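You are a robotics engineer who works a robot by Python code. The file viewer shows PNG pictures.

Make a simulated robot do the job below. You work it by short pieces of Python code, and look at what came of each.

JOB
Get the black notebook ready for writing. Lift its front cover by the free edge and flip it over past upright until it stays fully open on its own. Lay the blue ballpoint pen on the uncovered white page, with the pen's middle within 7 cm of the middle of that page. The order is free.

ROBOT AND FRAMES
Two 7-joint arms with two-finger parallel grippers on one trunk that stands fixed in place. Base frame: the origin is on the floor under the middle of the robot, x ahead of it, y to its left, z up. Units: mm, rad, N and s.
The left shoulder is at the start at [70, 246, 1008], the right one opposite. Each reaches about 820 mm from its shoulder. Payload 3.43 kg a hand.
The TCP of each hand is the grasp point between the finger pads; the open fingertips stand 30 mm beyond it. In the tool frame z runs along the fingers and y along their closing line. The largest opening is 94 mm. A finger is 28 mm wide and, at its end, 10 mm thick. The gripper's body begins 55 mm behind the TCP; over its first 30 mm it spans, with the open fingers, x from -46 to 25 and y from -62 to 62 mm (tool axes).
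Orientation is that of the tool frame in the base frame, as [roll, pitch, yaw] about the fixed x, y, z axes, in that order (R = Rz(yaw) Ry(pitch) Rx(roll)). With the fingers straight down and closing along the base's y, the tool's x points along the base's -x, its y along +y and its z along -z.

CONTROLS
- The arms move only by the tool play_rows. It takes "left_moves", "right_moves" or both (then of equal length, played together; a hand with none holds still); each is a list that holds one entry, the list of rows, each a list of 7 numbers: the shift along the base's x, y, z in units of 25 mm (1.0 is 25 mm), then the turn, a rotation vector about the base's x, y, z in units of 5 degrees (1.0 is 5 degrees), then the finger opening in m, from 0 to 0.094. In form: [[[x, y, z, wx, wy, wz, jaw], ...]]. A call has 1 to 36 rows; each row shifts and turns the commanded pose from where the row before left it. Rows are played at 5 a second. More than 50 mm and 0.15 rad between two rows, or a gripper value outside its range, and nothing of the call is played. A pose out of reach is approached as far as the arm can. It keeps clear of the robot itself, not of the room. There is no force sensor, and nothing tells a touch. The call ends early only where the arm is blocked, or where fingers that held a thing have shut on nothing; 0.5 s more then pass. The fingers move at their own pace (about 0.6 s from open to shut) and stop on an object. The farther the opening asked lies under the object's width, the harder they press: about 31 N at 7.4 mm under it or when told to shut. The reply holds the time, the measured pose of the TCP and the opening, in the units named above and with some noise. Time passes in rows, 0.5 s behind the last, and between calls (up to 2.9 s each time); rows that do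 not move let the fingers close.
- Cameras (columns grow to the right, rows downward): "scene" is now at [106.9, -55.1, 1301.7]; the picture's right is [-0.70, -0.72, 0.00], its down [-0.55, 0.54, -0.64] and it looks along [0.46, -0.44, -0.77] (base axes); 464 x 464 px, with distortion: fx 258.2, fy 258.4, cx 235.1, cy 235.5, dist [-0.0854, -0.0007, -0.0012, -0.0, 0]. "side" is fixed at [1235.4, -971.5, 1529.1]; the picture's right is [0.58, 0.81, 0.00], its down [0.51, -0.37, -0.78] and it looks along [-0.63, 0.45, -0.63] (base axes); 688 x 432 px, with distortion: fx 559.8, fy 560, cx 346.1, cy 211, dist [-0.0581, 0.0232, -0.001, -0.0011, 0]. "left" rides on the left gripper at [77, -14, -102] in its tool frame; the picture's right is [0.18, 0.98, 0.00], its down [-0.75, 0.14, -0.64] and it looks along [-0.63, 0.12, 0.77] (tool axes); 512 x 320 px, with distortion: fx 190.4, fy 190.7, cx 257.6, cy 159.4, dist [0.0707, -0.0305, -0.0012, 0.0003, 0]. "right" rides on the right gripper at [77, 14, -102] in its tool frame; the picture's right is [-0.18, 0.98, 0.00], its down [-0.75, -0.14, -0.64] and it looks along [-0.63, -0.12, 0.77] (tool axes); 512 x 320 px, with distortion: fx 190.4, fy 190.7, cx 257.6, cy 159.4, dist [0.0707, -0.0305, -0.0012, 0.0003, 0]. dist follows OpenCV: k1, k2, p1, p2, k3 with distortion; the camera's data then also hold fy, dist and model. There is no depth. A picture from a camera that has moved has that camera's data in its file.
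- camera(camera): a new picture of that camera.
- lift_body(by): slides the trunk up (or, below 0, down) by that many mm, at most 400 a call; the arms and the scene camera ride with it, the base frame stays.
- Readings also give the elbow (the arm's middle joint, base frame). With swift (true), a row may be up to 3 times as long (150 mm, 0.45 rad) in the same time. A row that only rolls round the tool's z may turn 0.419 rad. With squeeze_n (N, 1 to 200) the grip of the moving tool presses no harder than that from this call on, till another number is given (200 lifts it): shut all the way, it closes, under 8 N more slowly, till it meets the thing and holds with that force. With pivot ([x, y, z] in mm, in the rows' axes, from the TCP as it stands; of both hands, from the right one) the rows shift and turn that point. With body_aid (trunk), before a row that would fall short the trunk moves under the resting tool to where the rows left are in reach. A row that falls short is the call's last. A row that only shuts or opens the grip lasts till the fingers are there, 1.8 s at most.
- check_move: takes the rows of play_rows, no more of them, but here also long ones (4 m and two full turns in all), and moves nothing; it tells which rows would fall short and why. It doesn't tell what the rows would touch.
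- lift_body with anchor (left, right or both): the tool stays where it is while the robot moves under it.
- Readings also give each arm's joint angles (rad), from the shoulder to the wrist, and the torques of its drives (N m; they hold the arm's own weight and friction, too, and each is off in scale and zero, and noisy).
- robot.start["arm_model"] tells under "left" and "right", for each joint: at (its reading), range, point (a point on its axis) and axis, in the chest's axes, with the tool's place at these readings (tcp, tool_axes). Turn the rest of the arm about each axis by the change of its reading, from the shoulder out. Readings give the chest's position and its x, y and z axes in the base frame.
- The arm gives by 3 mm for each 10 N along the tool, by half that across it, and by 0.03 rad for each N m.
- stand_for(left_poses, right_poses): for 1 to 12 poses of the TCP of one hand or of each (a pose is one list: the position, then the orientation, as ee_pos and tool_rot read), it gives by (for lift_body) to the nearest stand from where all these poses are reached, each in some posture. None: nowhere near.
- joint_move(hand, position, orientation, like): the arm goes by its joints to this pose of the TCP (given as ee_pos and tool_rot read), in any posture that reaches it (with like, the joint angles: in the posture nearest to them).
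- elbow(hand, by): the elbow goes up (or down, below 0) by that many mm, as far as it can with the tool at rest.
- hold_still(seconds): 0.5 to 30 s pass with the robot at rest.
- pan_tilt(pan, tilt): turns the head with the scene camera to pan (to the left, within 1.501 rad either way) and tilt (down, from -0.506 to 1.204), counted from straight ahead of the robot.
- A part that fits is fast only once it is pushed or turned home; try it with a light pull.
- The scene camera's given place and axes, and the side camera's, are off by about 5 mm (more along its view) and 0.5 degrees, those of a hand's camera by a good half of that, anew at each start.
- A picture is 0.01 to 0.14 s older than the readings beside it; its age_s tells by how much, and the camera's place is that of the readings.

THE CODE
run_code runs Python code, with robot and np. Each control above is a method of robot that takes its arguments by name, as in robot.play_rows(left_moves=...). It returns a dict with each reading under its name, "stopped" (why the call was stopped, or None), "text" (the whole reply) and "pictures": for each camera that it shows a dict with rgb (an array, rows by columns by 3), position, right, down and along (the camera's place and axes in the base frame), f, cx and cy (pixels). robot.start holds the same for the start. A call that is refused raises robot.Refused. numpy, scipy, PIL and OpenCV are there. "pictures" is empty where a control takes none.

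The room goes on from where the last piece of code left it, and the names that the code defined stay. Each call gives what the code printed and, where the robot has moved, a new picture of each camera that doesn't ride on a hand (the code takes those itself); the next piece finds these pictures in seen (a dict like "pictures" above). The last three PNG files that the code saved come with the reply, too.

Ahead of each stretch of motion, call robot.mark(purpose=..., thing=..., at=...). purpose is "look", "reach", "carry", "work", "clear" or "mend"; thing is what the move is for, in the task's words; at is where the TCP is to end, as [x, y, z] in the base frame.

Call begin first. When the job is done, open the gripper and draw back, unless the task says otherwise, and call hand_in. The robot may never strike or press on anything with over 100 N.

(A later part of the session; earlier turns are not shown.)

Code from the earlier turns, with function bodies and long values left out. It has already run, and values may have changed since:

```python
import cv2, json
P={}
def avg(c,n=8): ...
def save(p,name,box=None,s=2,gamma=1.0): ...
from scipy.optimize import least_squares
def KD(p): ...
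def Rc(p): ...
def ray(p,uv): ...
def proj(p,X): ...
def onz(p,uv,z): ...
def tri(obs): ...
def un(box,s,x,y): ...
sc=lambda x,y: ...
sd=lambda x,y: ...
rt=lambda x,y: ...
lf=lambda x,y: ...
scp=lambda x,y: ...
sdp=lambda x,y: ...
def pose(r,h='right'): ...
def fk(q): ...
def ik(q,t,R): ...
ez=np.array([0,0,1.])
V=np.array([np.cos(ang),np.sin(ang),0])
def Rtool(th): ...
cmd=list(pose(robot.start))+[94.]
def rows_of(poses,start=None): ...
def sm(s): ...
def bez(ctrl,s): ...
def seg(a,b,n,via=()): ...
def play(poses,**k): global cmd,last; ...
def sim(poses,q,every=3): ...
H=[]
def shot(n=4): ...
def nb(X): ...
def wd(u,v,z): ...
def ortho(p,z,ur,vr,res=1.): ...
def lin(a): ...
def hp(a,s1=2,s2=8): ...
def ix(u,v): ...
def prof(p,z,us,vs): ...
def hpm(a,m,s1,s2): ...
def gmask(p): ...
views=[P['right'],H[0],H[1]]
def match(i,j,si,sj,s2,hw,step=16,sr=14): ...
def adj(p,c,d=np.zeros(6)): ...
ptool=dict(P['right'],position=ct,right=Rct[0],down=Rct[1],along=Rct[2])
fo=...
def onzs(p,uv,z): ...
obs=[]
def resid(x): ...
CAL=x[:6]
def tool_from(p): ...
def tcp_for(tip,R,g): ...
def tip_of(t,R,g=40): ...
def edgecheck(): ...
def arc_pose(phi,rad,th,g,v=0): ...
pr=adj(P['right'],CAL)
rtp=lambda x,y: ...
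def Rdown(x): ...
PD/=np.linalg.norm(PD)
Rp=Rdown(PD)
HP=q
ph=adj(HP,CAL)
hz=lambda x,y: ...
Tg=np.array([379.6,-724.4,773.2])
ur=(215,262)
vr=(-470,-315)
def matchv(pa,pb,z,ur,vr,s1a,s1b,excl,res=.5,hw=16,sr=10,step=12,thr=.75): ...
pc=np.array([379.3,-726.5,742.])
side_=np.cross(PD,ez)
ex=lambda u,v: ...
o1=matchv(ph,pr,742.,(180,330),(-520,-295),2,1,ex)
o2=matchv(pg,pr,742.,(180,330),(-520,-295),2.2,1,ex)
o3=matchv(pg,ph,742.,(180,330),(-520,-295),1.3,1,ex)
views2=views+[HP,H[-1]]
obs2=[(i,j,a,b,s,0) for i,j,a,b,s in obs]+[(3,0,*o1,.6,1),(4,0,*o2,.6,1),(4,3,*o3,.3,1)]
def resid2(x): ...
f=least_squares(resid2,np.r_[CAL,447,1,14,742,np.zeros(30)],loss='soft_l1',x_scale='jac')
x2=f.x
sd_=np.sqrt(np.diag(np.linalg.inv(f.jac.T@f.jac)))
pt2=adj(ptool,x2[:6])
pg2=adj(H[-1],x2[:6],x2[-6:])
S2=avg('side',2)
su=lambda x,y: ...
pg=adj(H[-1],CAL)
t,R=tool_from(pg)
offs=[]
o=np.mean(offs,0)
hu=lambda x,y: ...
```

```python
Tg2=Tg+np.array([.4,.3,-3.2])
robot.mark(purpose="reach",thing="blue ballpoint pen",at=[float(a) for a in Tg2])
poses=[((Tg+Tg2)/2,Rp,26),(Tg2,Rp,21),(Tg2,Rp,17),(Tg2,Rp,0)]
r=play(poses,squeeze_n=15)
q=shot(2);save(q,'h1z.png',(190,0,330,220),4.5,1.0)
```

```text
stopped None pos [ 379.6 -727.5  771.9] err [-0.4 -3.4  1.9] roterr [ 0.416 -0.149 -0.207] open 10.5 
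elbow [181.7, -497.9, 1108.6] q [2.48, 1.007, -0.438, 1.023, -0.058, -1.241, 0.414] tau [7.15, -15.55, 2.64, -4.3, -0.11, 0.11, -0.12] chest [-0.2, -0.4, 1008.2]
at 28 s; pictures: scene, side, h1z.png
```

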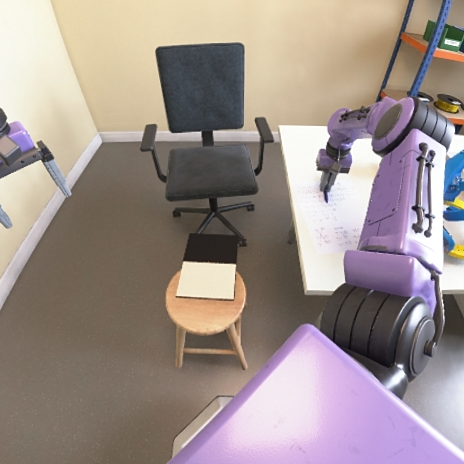

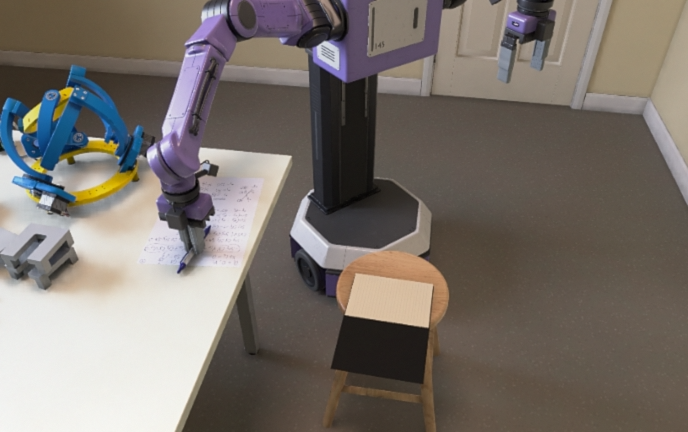

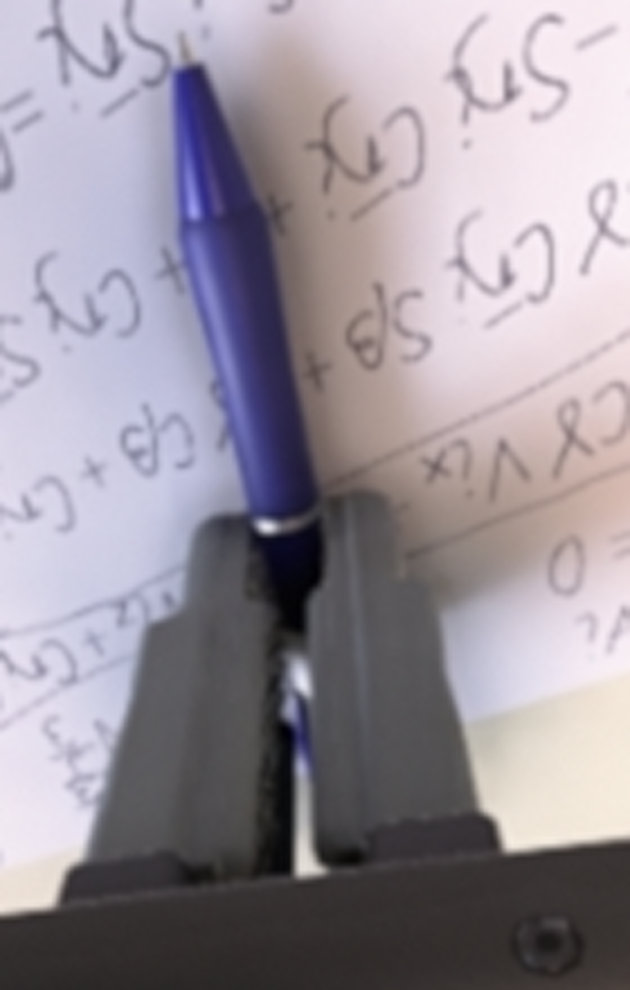

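```python
HG=H[-1]
Rl=Rdown(-V);Tl=wd(84,0,520)
path=seg(cmd,(Tl,Rl,0),28,via=[cmd[0]+[0,0,120],wd(130,-110,900),Tl+[0,0,170]])
for t,R,g in path[::2]: print(nb(t),nb(t+R@[100,14,-102]),nb(t+R@[78,0,33]))
rw=np.array(rows_of(path));print(np.linalg.norm(rw[:,:3],axis=1).max()*25,np.linalg.norm(rw[:,3:6],axis=1).max()*.0873)
clear=min(np.hypot(max(0,nb(t+R@X)[1]+275),max(0,nb(t+R@X)[2]-745)) for t,R,g in path[6:] for X in ([110,14,-102],[78,0,33],[-78,0,33]))
c=robot.check_move(right_moves=[rows_of(path)]);print(c['text'],clear)
if 'every row is in reach' in c['text'] and clear>35:
    robot.mark(purpose="carry",thing="blue ballpoint pen",at=[float(a) for a in Tl])
    r=play(path)
    q=shot(3);save(q,'h1.png',None,2.5,1.0)
```

```text
[ 277.845 -384.41   771.784] [ 179.036 -363.609  873.784] [ 200.027 -379.08   738.784]
[ 276.982 -382.806  784.661] [ 177.313 -366.617  886.661] [ 199.001 -381.096  751.661]
[ 272.139 -373.764  805.52 ] [ 171.448 -366.201  907.52 ] [ 194.299 -378.762  772.52 ]
[ 259.827 -350.635  827.429] [ 158.947 -355.021  929.429] [ 183.123 -364.795  794.429]
[ 238.595 -310.397  842.698] [ 139.381 -329.175  944.698] [ 164.707 -335.388  809.698]
[ 209.947 -255.463  844.442] [ 115.047 -289.959  946.442] [ 141.042 -292.017  811.442]
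[ 177.757 -192.808  828.275] [  90.181 -243.072  930.275] [ 116.144 -240.64   795.275]
[ 146.773 -131.365  793.605] [  69.35  -196.185  895.605] [  94.486 -189.245  760.605]
[120.984 -79.043 743.954] [  55.827 -156.183  845.954] [  79.4   -145.034  710.954]
[102.521 -40.553 686.116] [  50.625 -127.171  788.116] [  72.097 -112.374  653.116]
[ 91.408 -16.65  628.363] [  52.443 -109.804  730.363] [ 71.576 -92.086 595.363]
[ 86.079  -4.793 578.408] [  58.391 -101.898  680.408] [ 75.298 -82.044 545.408]
[ 84.289  -0.682 541.957] [ 65.049 -99.807 643.957] [ 80.187 -78.574 508.957]
[ 84.004  -0.009 522.543] [ 69.39  -99.921 624.543] [ 83.524 -78.008 489.543]
38.84570882295486 0.08802667416527721
every row is in reach 49.428789138793945
stopped None pos [ 524.9 -321.7  521.6] err [-0.869 -2.718  1.6  ] roterr [ 0.005  0.713 -0.332] open 10.4 
elbow [337.1, -355.1, 987.5] q [1.597, 0.421, 0.354, 1.19, -0.597, -0.641, -0.312] tau [11.59, -0.11, 3.35, -2.37, -0.05, 0.11, -0.12] chest [0.9, -0.3, 1008.7]
at 34 s; pictures: scene, side, h1.png
```

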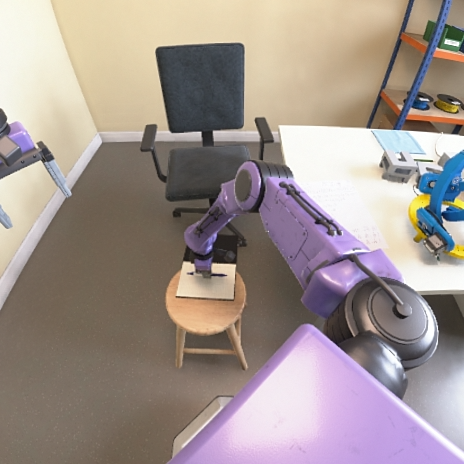

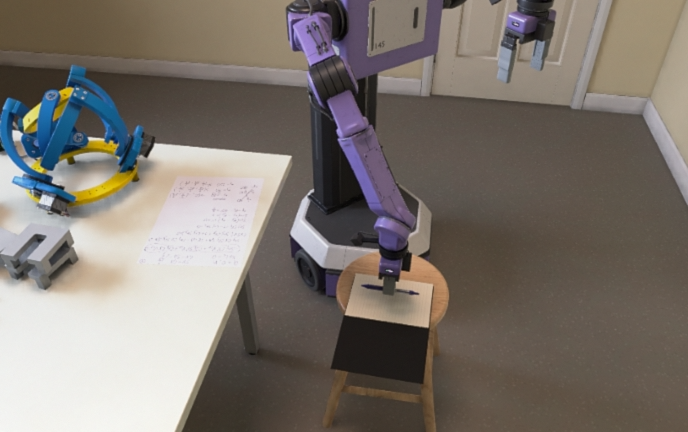

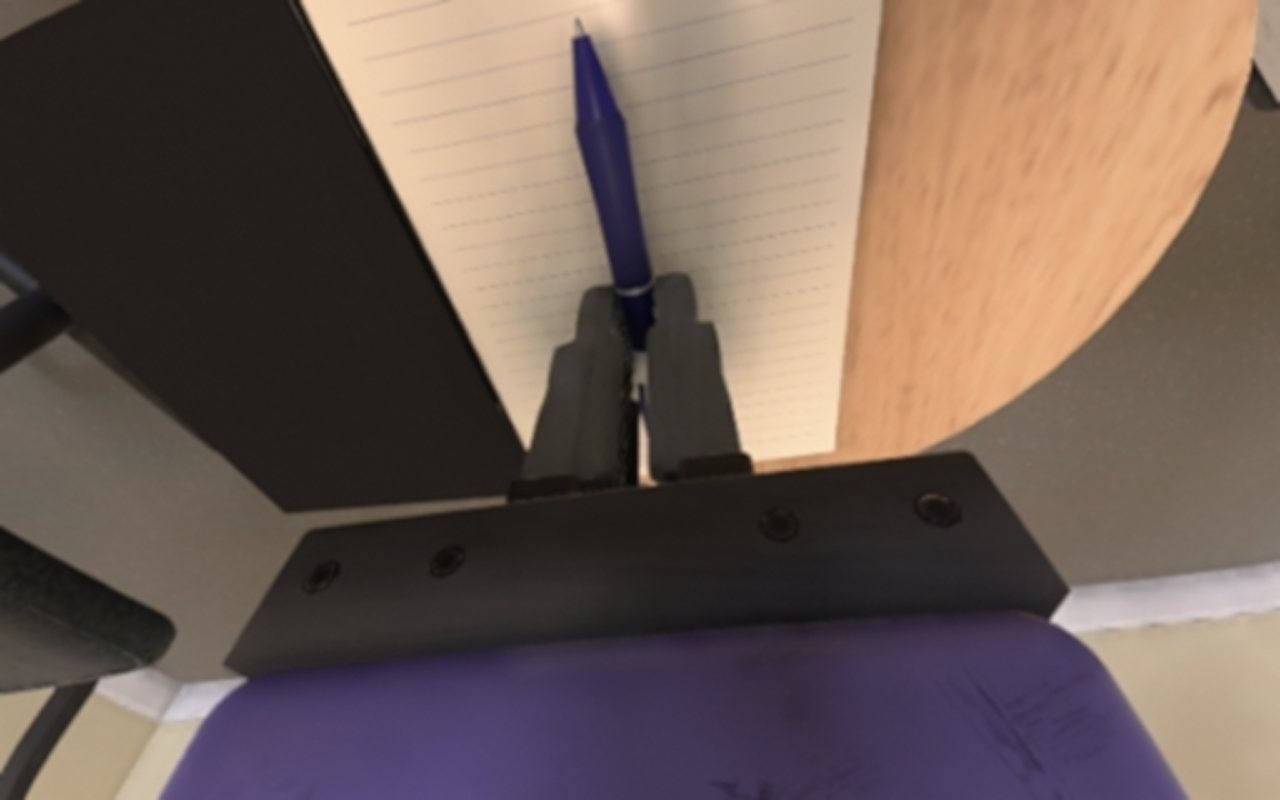

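```python
p=adj(H[-1],CAL)
for uv in [(302,3),(524,445),(881,3),(835,450)]: print(uv,nb(onz(p,un((0,0),2.5,*uv),459.5)))
Tl2=wd(84,0,490.0)
robot.mark(purpose="carry",thing="blue ballpoint pen",at=[float(a) for a in Tl2])
r=play(seg(cmd,(Tl2,Rl,0),7))
q=shot(3);save(q,'h1.png',None,2.5,1.0);save(avg('side',3),'s.png',(340,260,440,340),9,1.0)
```

```text
(302, 3) [156.407 -90.443 459.5  ]
(524, 445) [157.626  72.497 459.5  ]
(881, 3) [ 10.813 -62.458 459.5  ]
(835, 450) [ 11.325 104.327 459.5  ]
stopped None pos [ 525.3 -321.4  493.3] err [-0.469 -2.418  3.3  ] roterr [-0.046  0.35  -0.387] open 10.4 
elbow [340.0, -346.8, 960.0] q [1.494, 0.398, 0.382, 1.087, -0.585, -0.621, -0.347] tau [11.51, -0.59, 2.96, -2.66, -0.02, 0.1, -0.14] chest [0.9, -0.2, 1008.7]
at 37 s; pictures: scene, side, h1.png, s.png
```

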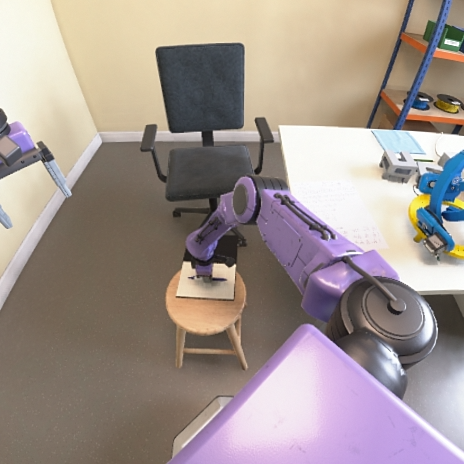

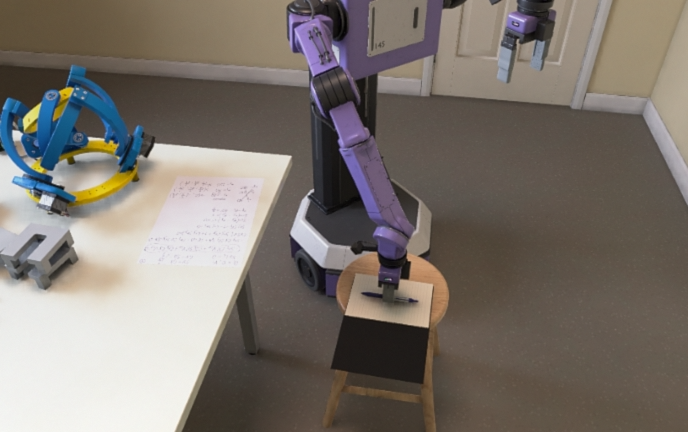

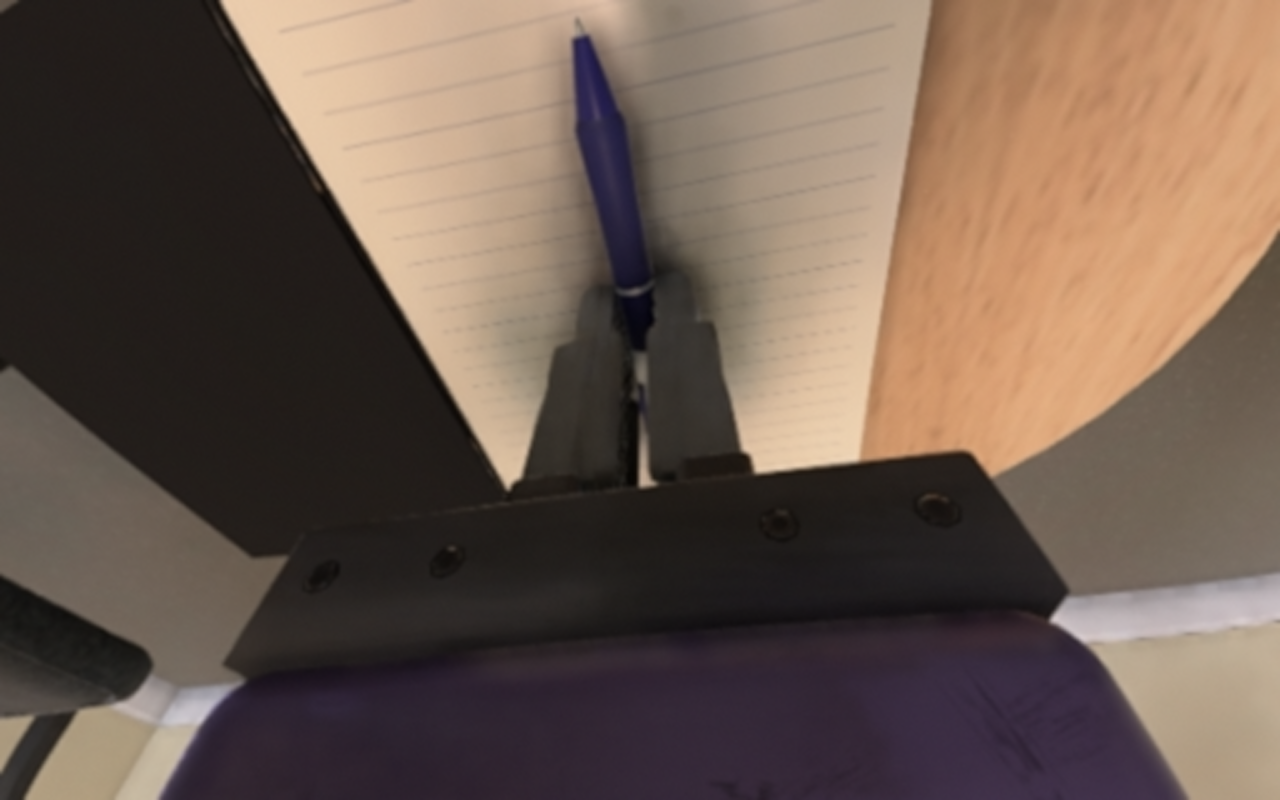

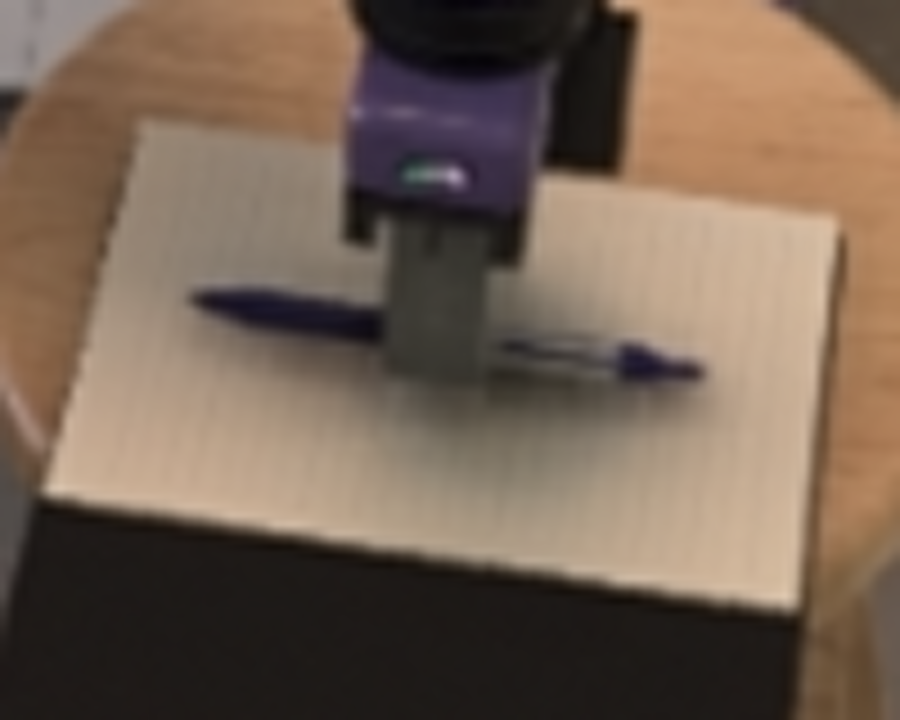

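```python
p=adj(H[-1],CAL);t,R=tool_from(p);print('tcp',nb(t))
for uv in [(222,3),(500,472),(931,3),(861,452)]: print(uv,nb(onz(p,un((0,0),2.5,*uv),459.5)))
for uv in [(581,37),(634,290)]: print('pen',nb(onz(p,un((0,0),2.5,*uv),466)))
S3=avg('side',3)
for n,uv in [('free',(140,121)),('free',(838,217)),('spine',(45,497)),('spine',(800,613)),('tip',(190,298)),('button',(705,372))]: print(n,nb(onz(S3,un((340,260),9,*uv),459.5)))
```

```text
tcp [ 83.824  -1.661 493.344]
(222, 3) [156.889 -90.825 459.5  ]
(500, 472) [156.936  61.213 459.5  ]
(931, 3) [  9.764 -62.423 459.5  ]
(861, 452) [ 10.083  76.652 459.5  ]
pen [ 82.993 -71.775 466.   ]
pen [ 83.813 -13.598 466.   ]
free [   1.733 -107.208  459.5  ]
free [  2.792  99.717 459.5  ]
spine [ 149.289 -107.592  459.5  ]
spine [151.749  99.96  459.5  ]
tip [ 68.968 -80.754 459.5  ]
button [ 70.006  66.922 459.5  ]
at 37 s; pictures: none, as the robot has not moved
```

```python
Tl3=Tl2-2.2*ez
robot.mark(purpose="carry",thing="blue ballpoint pen",at=[float(a) for a in Tl3])
r=play(seg(cmd,(Tl3,Rl,0),2))
Te=wd(70,0,640)
robot.mark(purpose="clear",thing="blue ballpoint pen",at=[float(a) for a in Te])
poses=[(Tl3,Rl,18),(Tl3,Rl,28)]
up=seg(cmd,(Te,Rl,50),10,via=[Tl3+70*ez])
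poses+=[(t,R,min(60,32+5*i)) for i,(t,R,g) in enumerate(up)]
r=play(poses)
q=shot(2);save(q,'h1.png',None,2.5,1.0);S4=avg('side',3);save(S4,'s.png',(320,240,470,400),6,1.0)
```

```text
stopped None pos [ 525.4 -321.4  493.2] err [-0.369 -2.418  5.4  ] roterr [-0.13   0.271 -0.387] open 10.4 
elbow [336.5, -347.3, 959.2] q [1.491, 0.396, 0.384, 1.082, -0.581, -0.625, -0.349] tau [10.57, -0.55, 2.93, -2.51, -0.01, 0.21, -0.12] chest [-0.2, -0.6, 1008.4]
stopped None pos [ 516.1 -310.2  641.5] err [-0.04  -1.382  1.5  ] roterr [-0.046  0.35  -0.387] open 59.8 
elbow [316.8, -372.9, 1098.5] q [2.023, 0.461, 0.239, 1.571, -0.614, -0.696, -0.188] tau [11.77, -2.06, 3.88, -2.49, 0.03, 0.01, -0.12] chest [0.3, -1.0, 1008.1]
at 40 s; pictures: scene, side, h1.png, s.png
```

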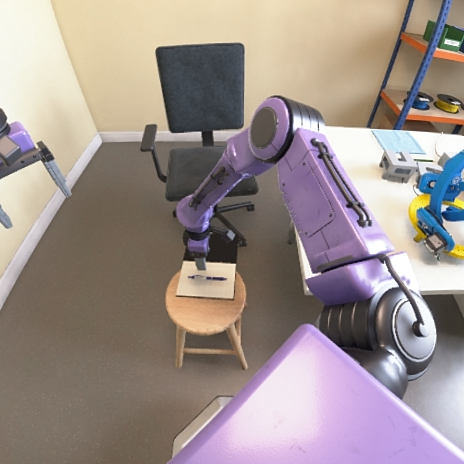

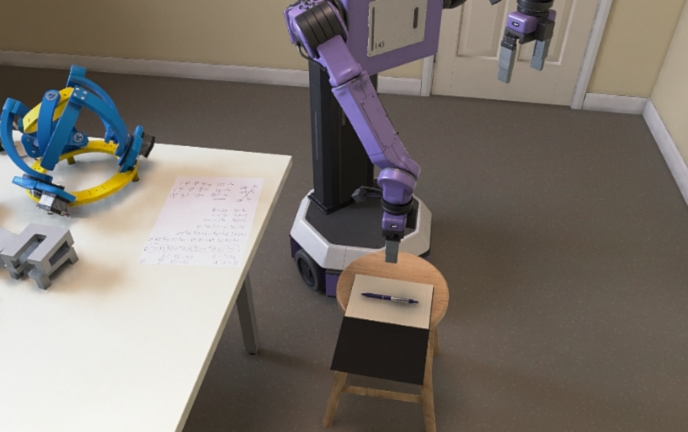

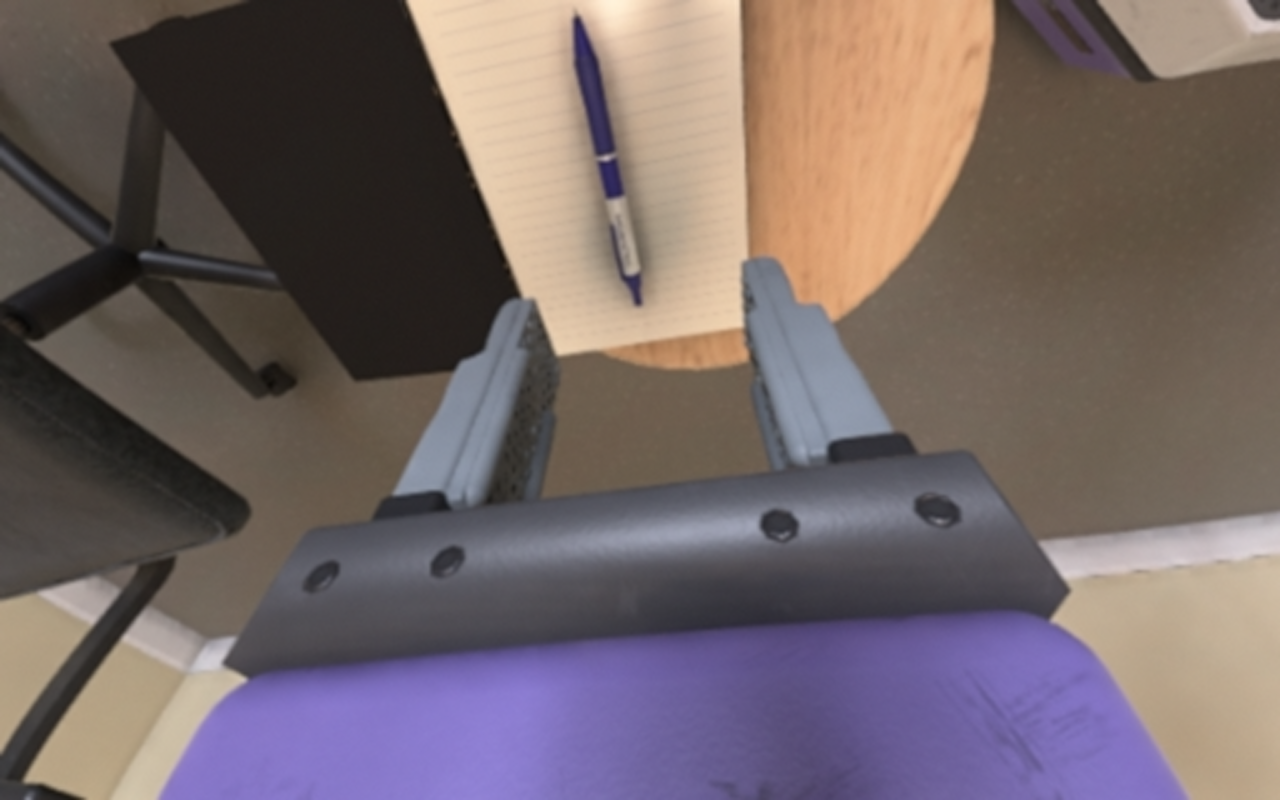

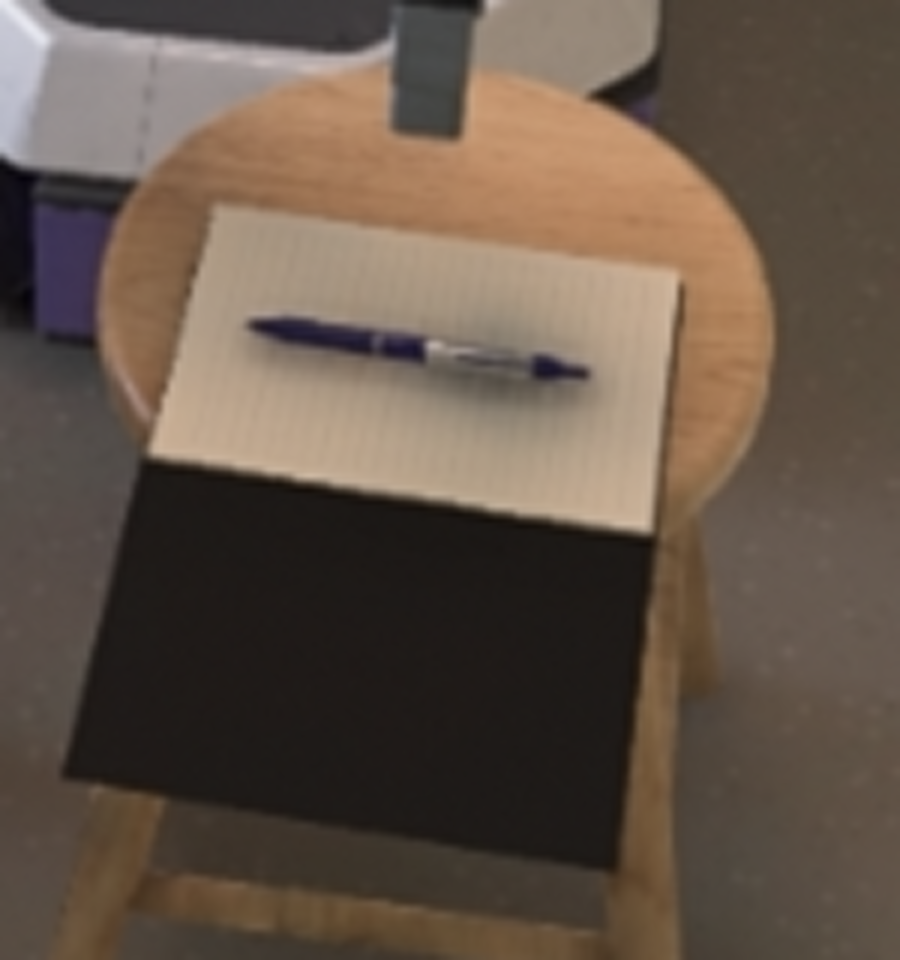

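```python
robot.hold_still(seconds=1.5)
S5=avg('side',3)
def shift(a,b,box):
    x0,y0,x1,y1=box;ga=a['rgb'].mean(2).astype(np.float32)[y0:y1,x0:x1];gb=b['rgb'].mean(2).astype(np.float32)[y0:y1,x0:x1]
    return cv2.findTransformECC(ga,gb,np.eye(2,3,dtype=np.float32),cv2.MOTION_TRANSLATION)[1][:,2]
print('pen px',shift(S4,S5,(358,288,422,308)),'spine px',shift(S4,S5,(338,310,436,335)),'spine at release px',shift(S3,S4,(338,310,436,335)),'stool px',shift(P['side'],S5,(320,388,440,430)),'paper px',shift(P['side'],S5,(165,174,262,215)))
cs=np.array([nb(onz(S4,un((320,240),6,*uv),459.5)) for uv in [(213,205),(680,272),(147,458),(653,537)]])
pe=np.array([nb(onz(S4,un((320,240),6,*uv),465)) for uv in [(245,325),(592,374)]])
print('page',cs.mean(0),'pen',pe.mean(0),'dist',np.linalg.norm((cs.mean(0)-pe.mean(0))[:2]))
```

```text
pen px [0.004 0.003] spine px [ 0.004 -0.   ] spine at release px [-0.138  0.93 ] stool px [0.265 0.013] paper px [-0.16  -0.296]
page [ 80.227  -3.484 459.5  ] pen [ 78.053  -5.936 465.   ] dist 3.276717626898164
at 42 s; pictures: scene, side
```

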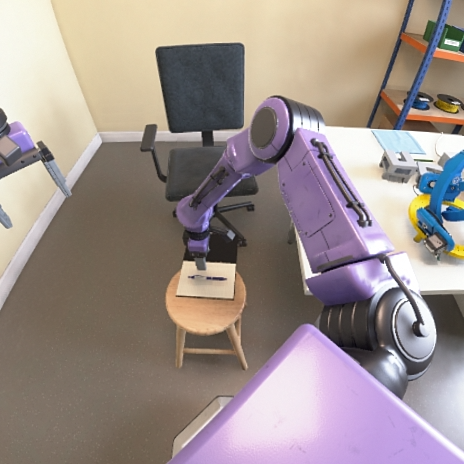

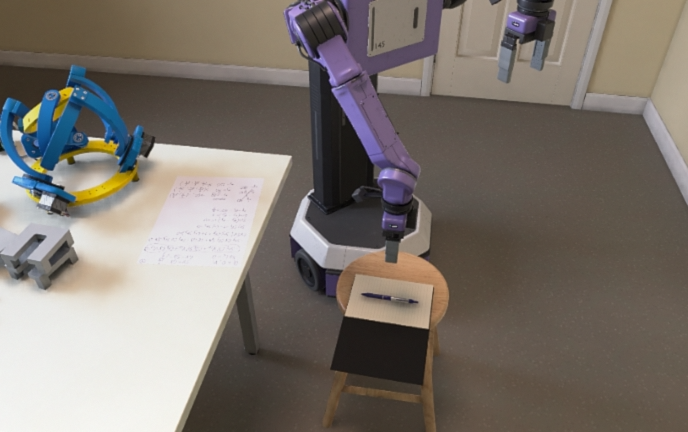

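Request:
hand_in()

```text
Handed in.
```

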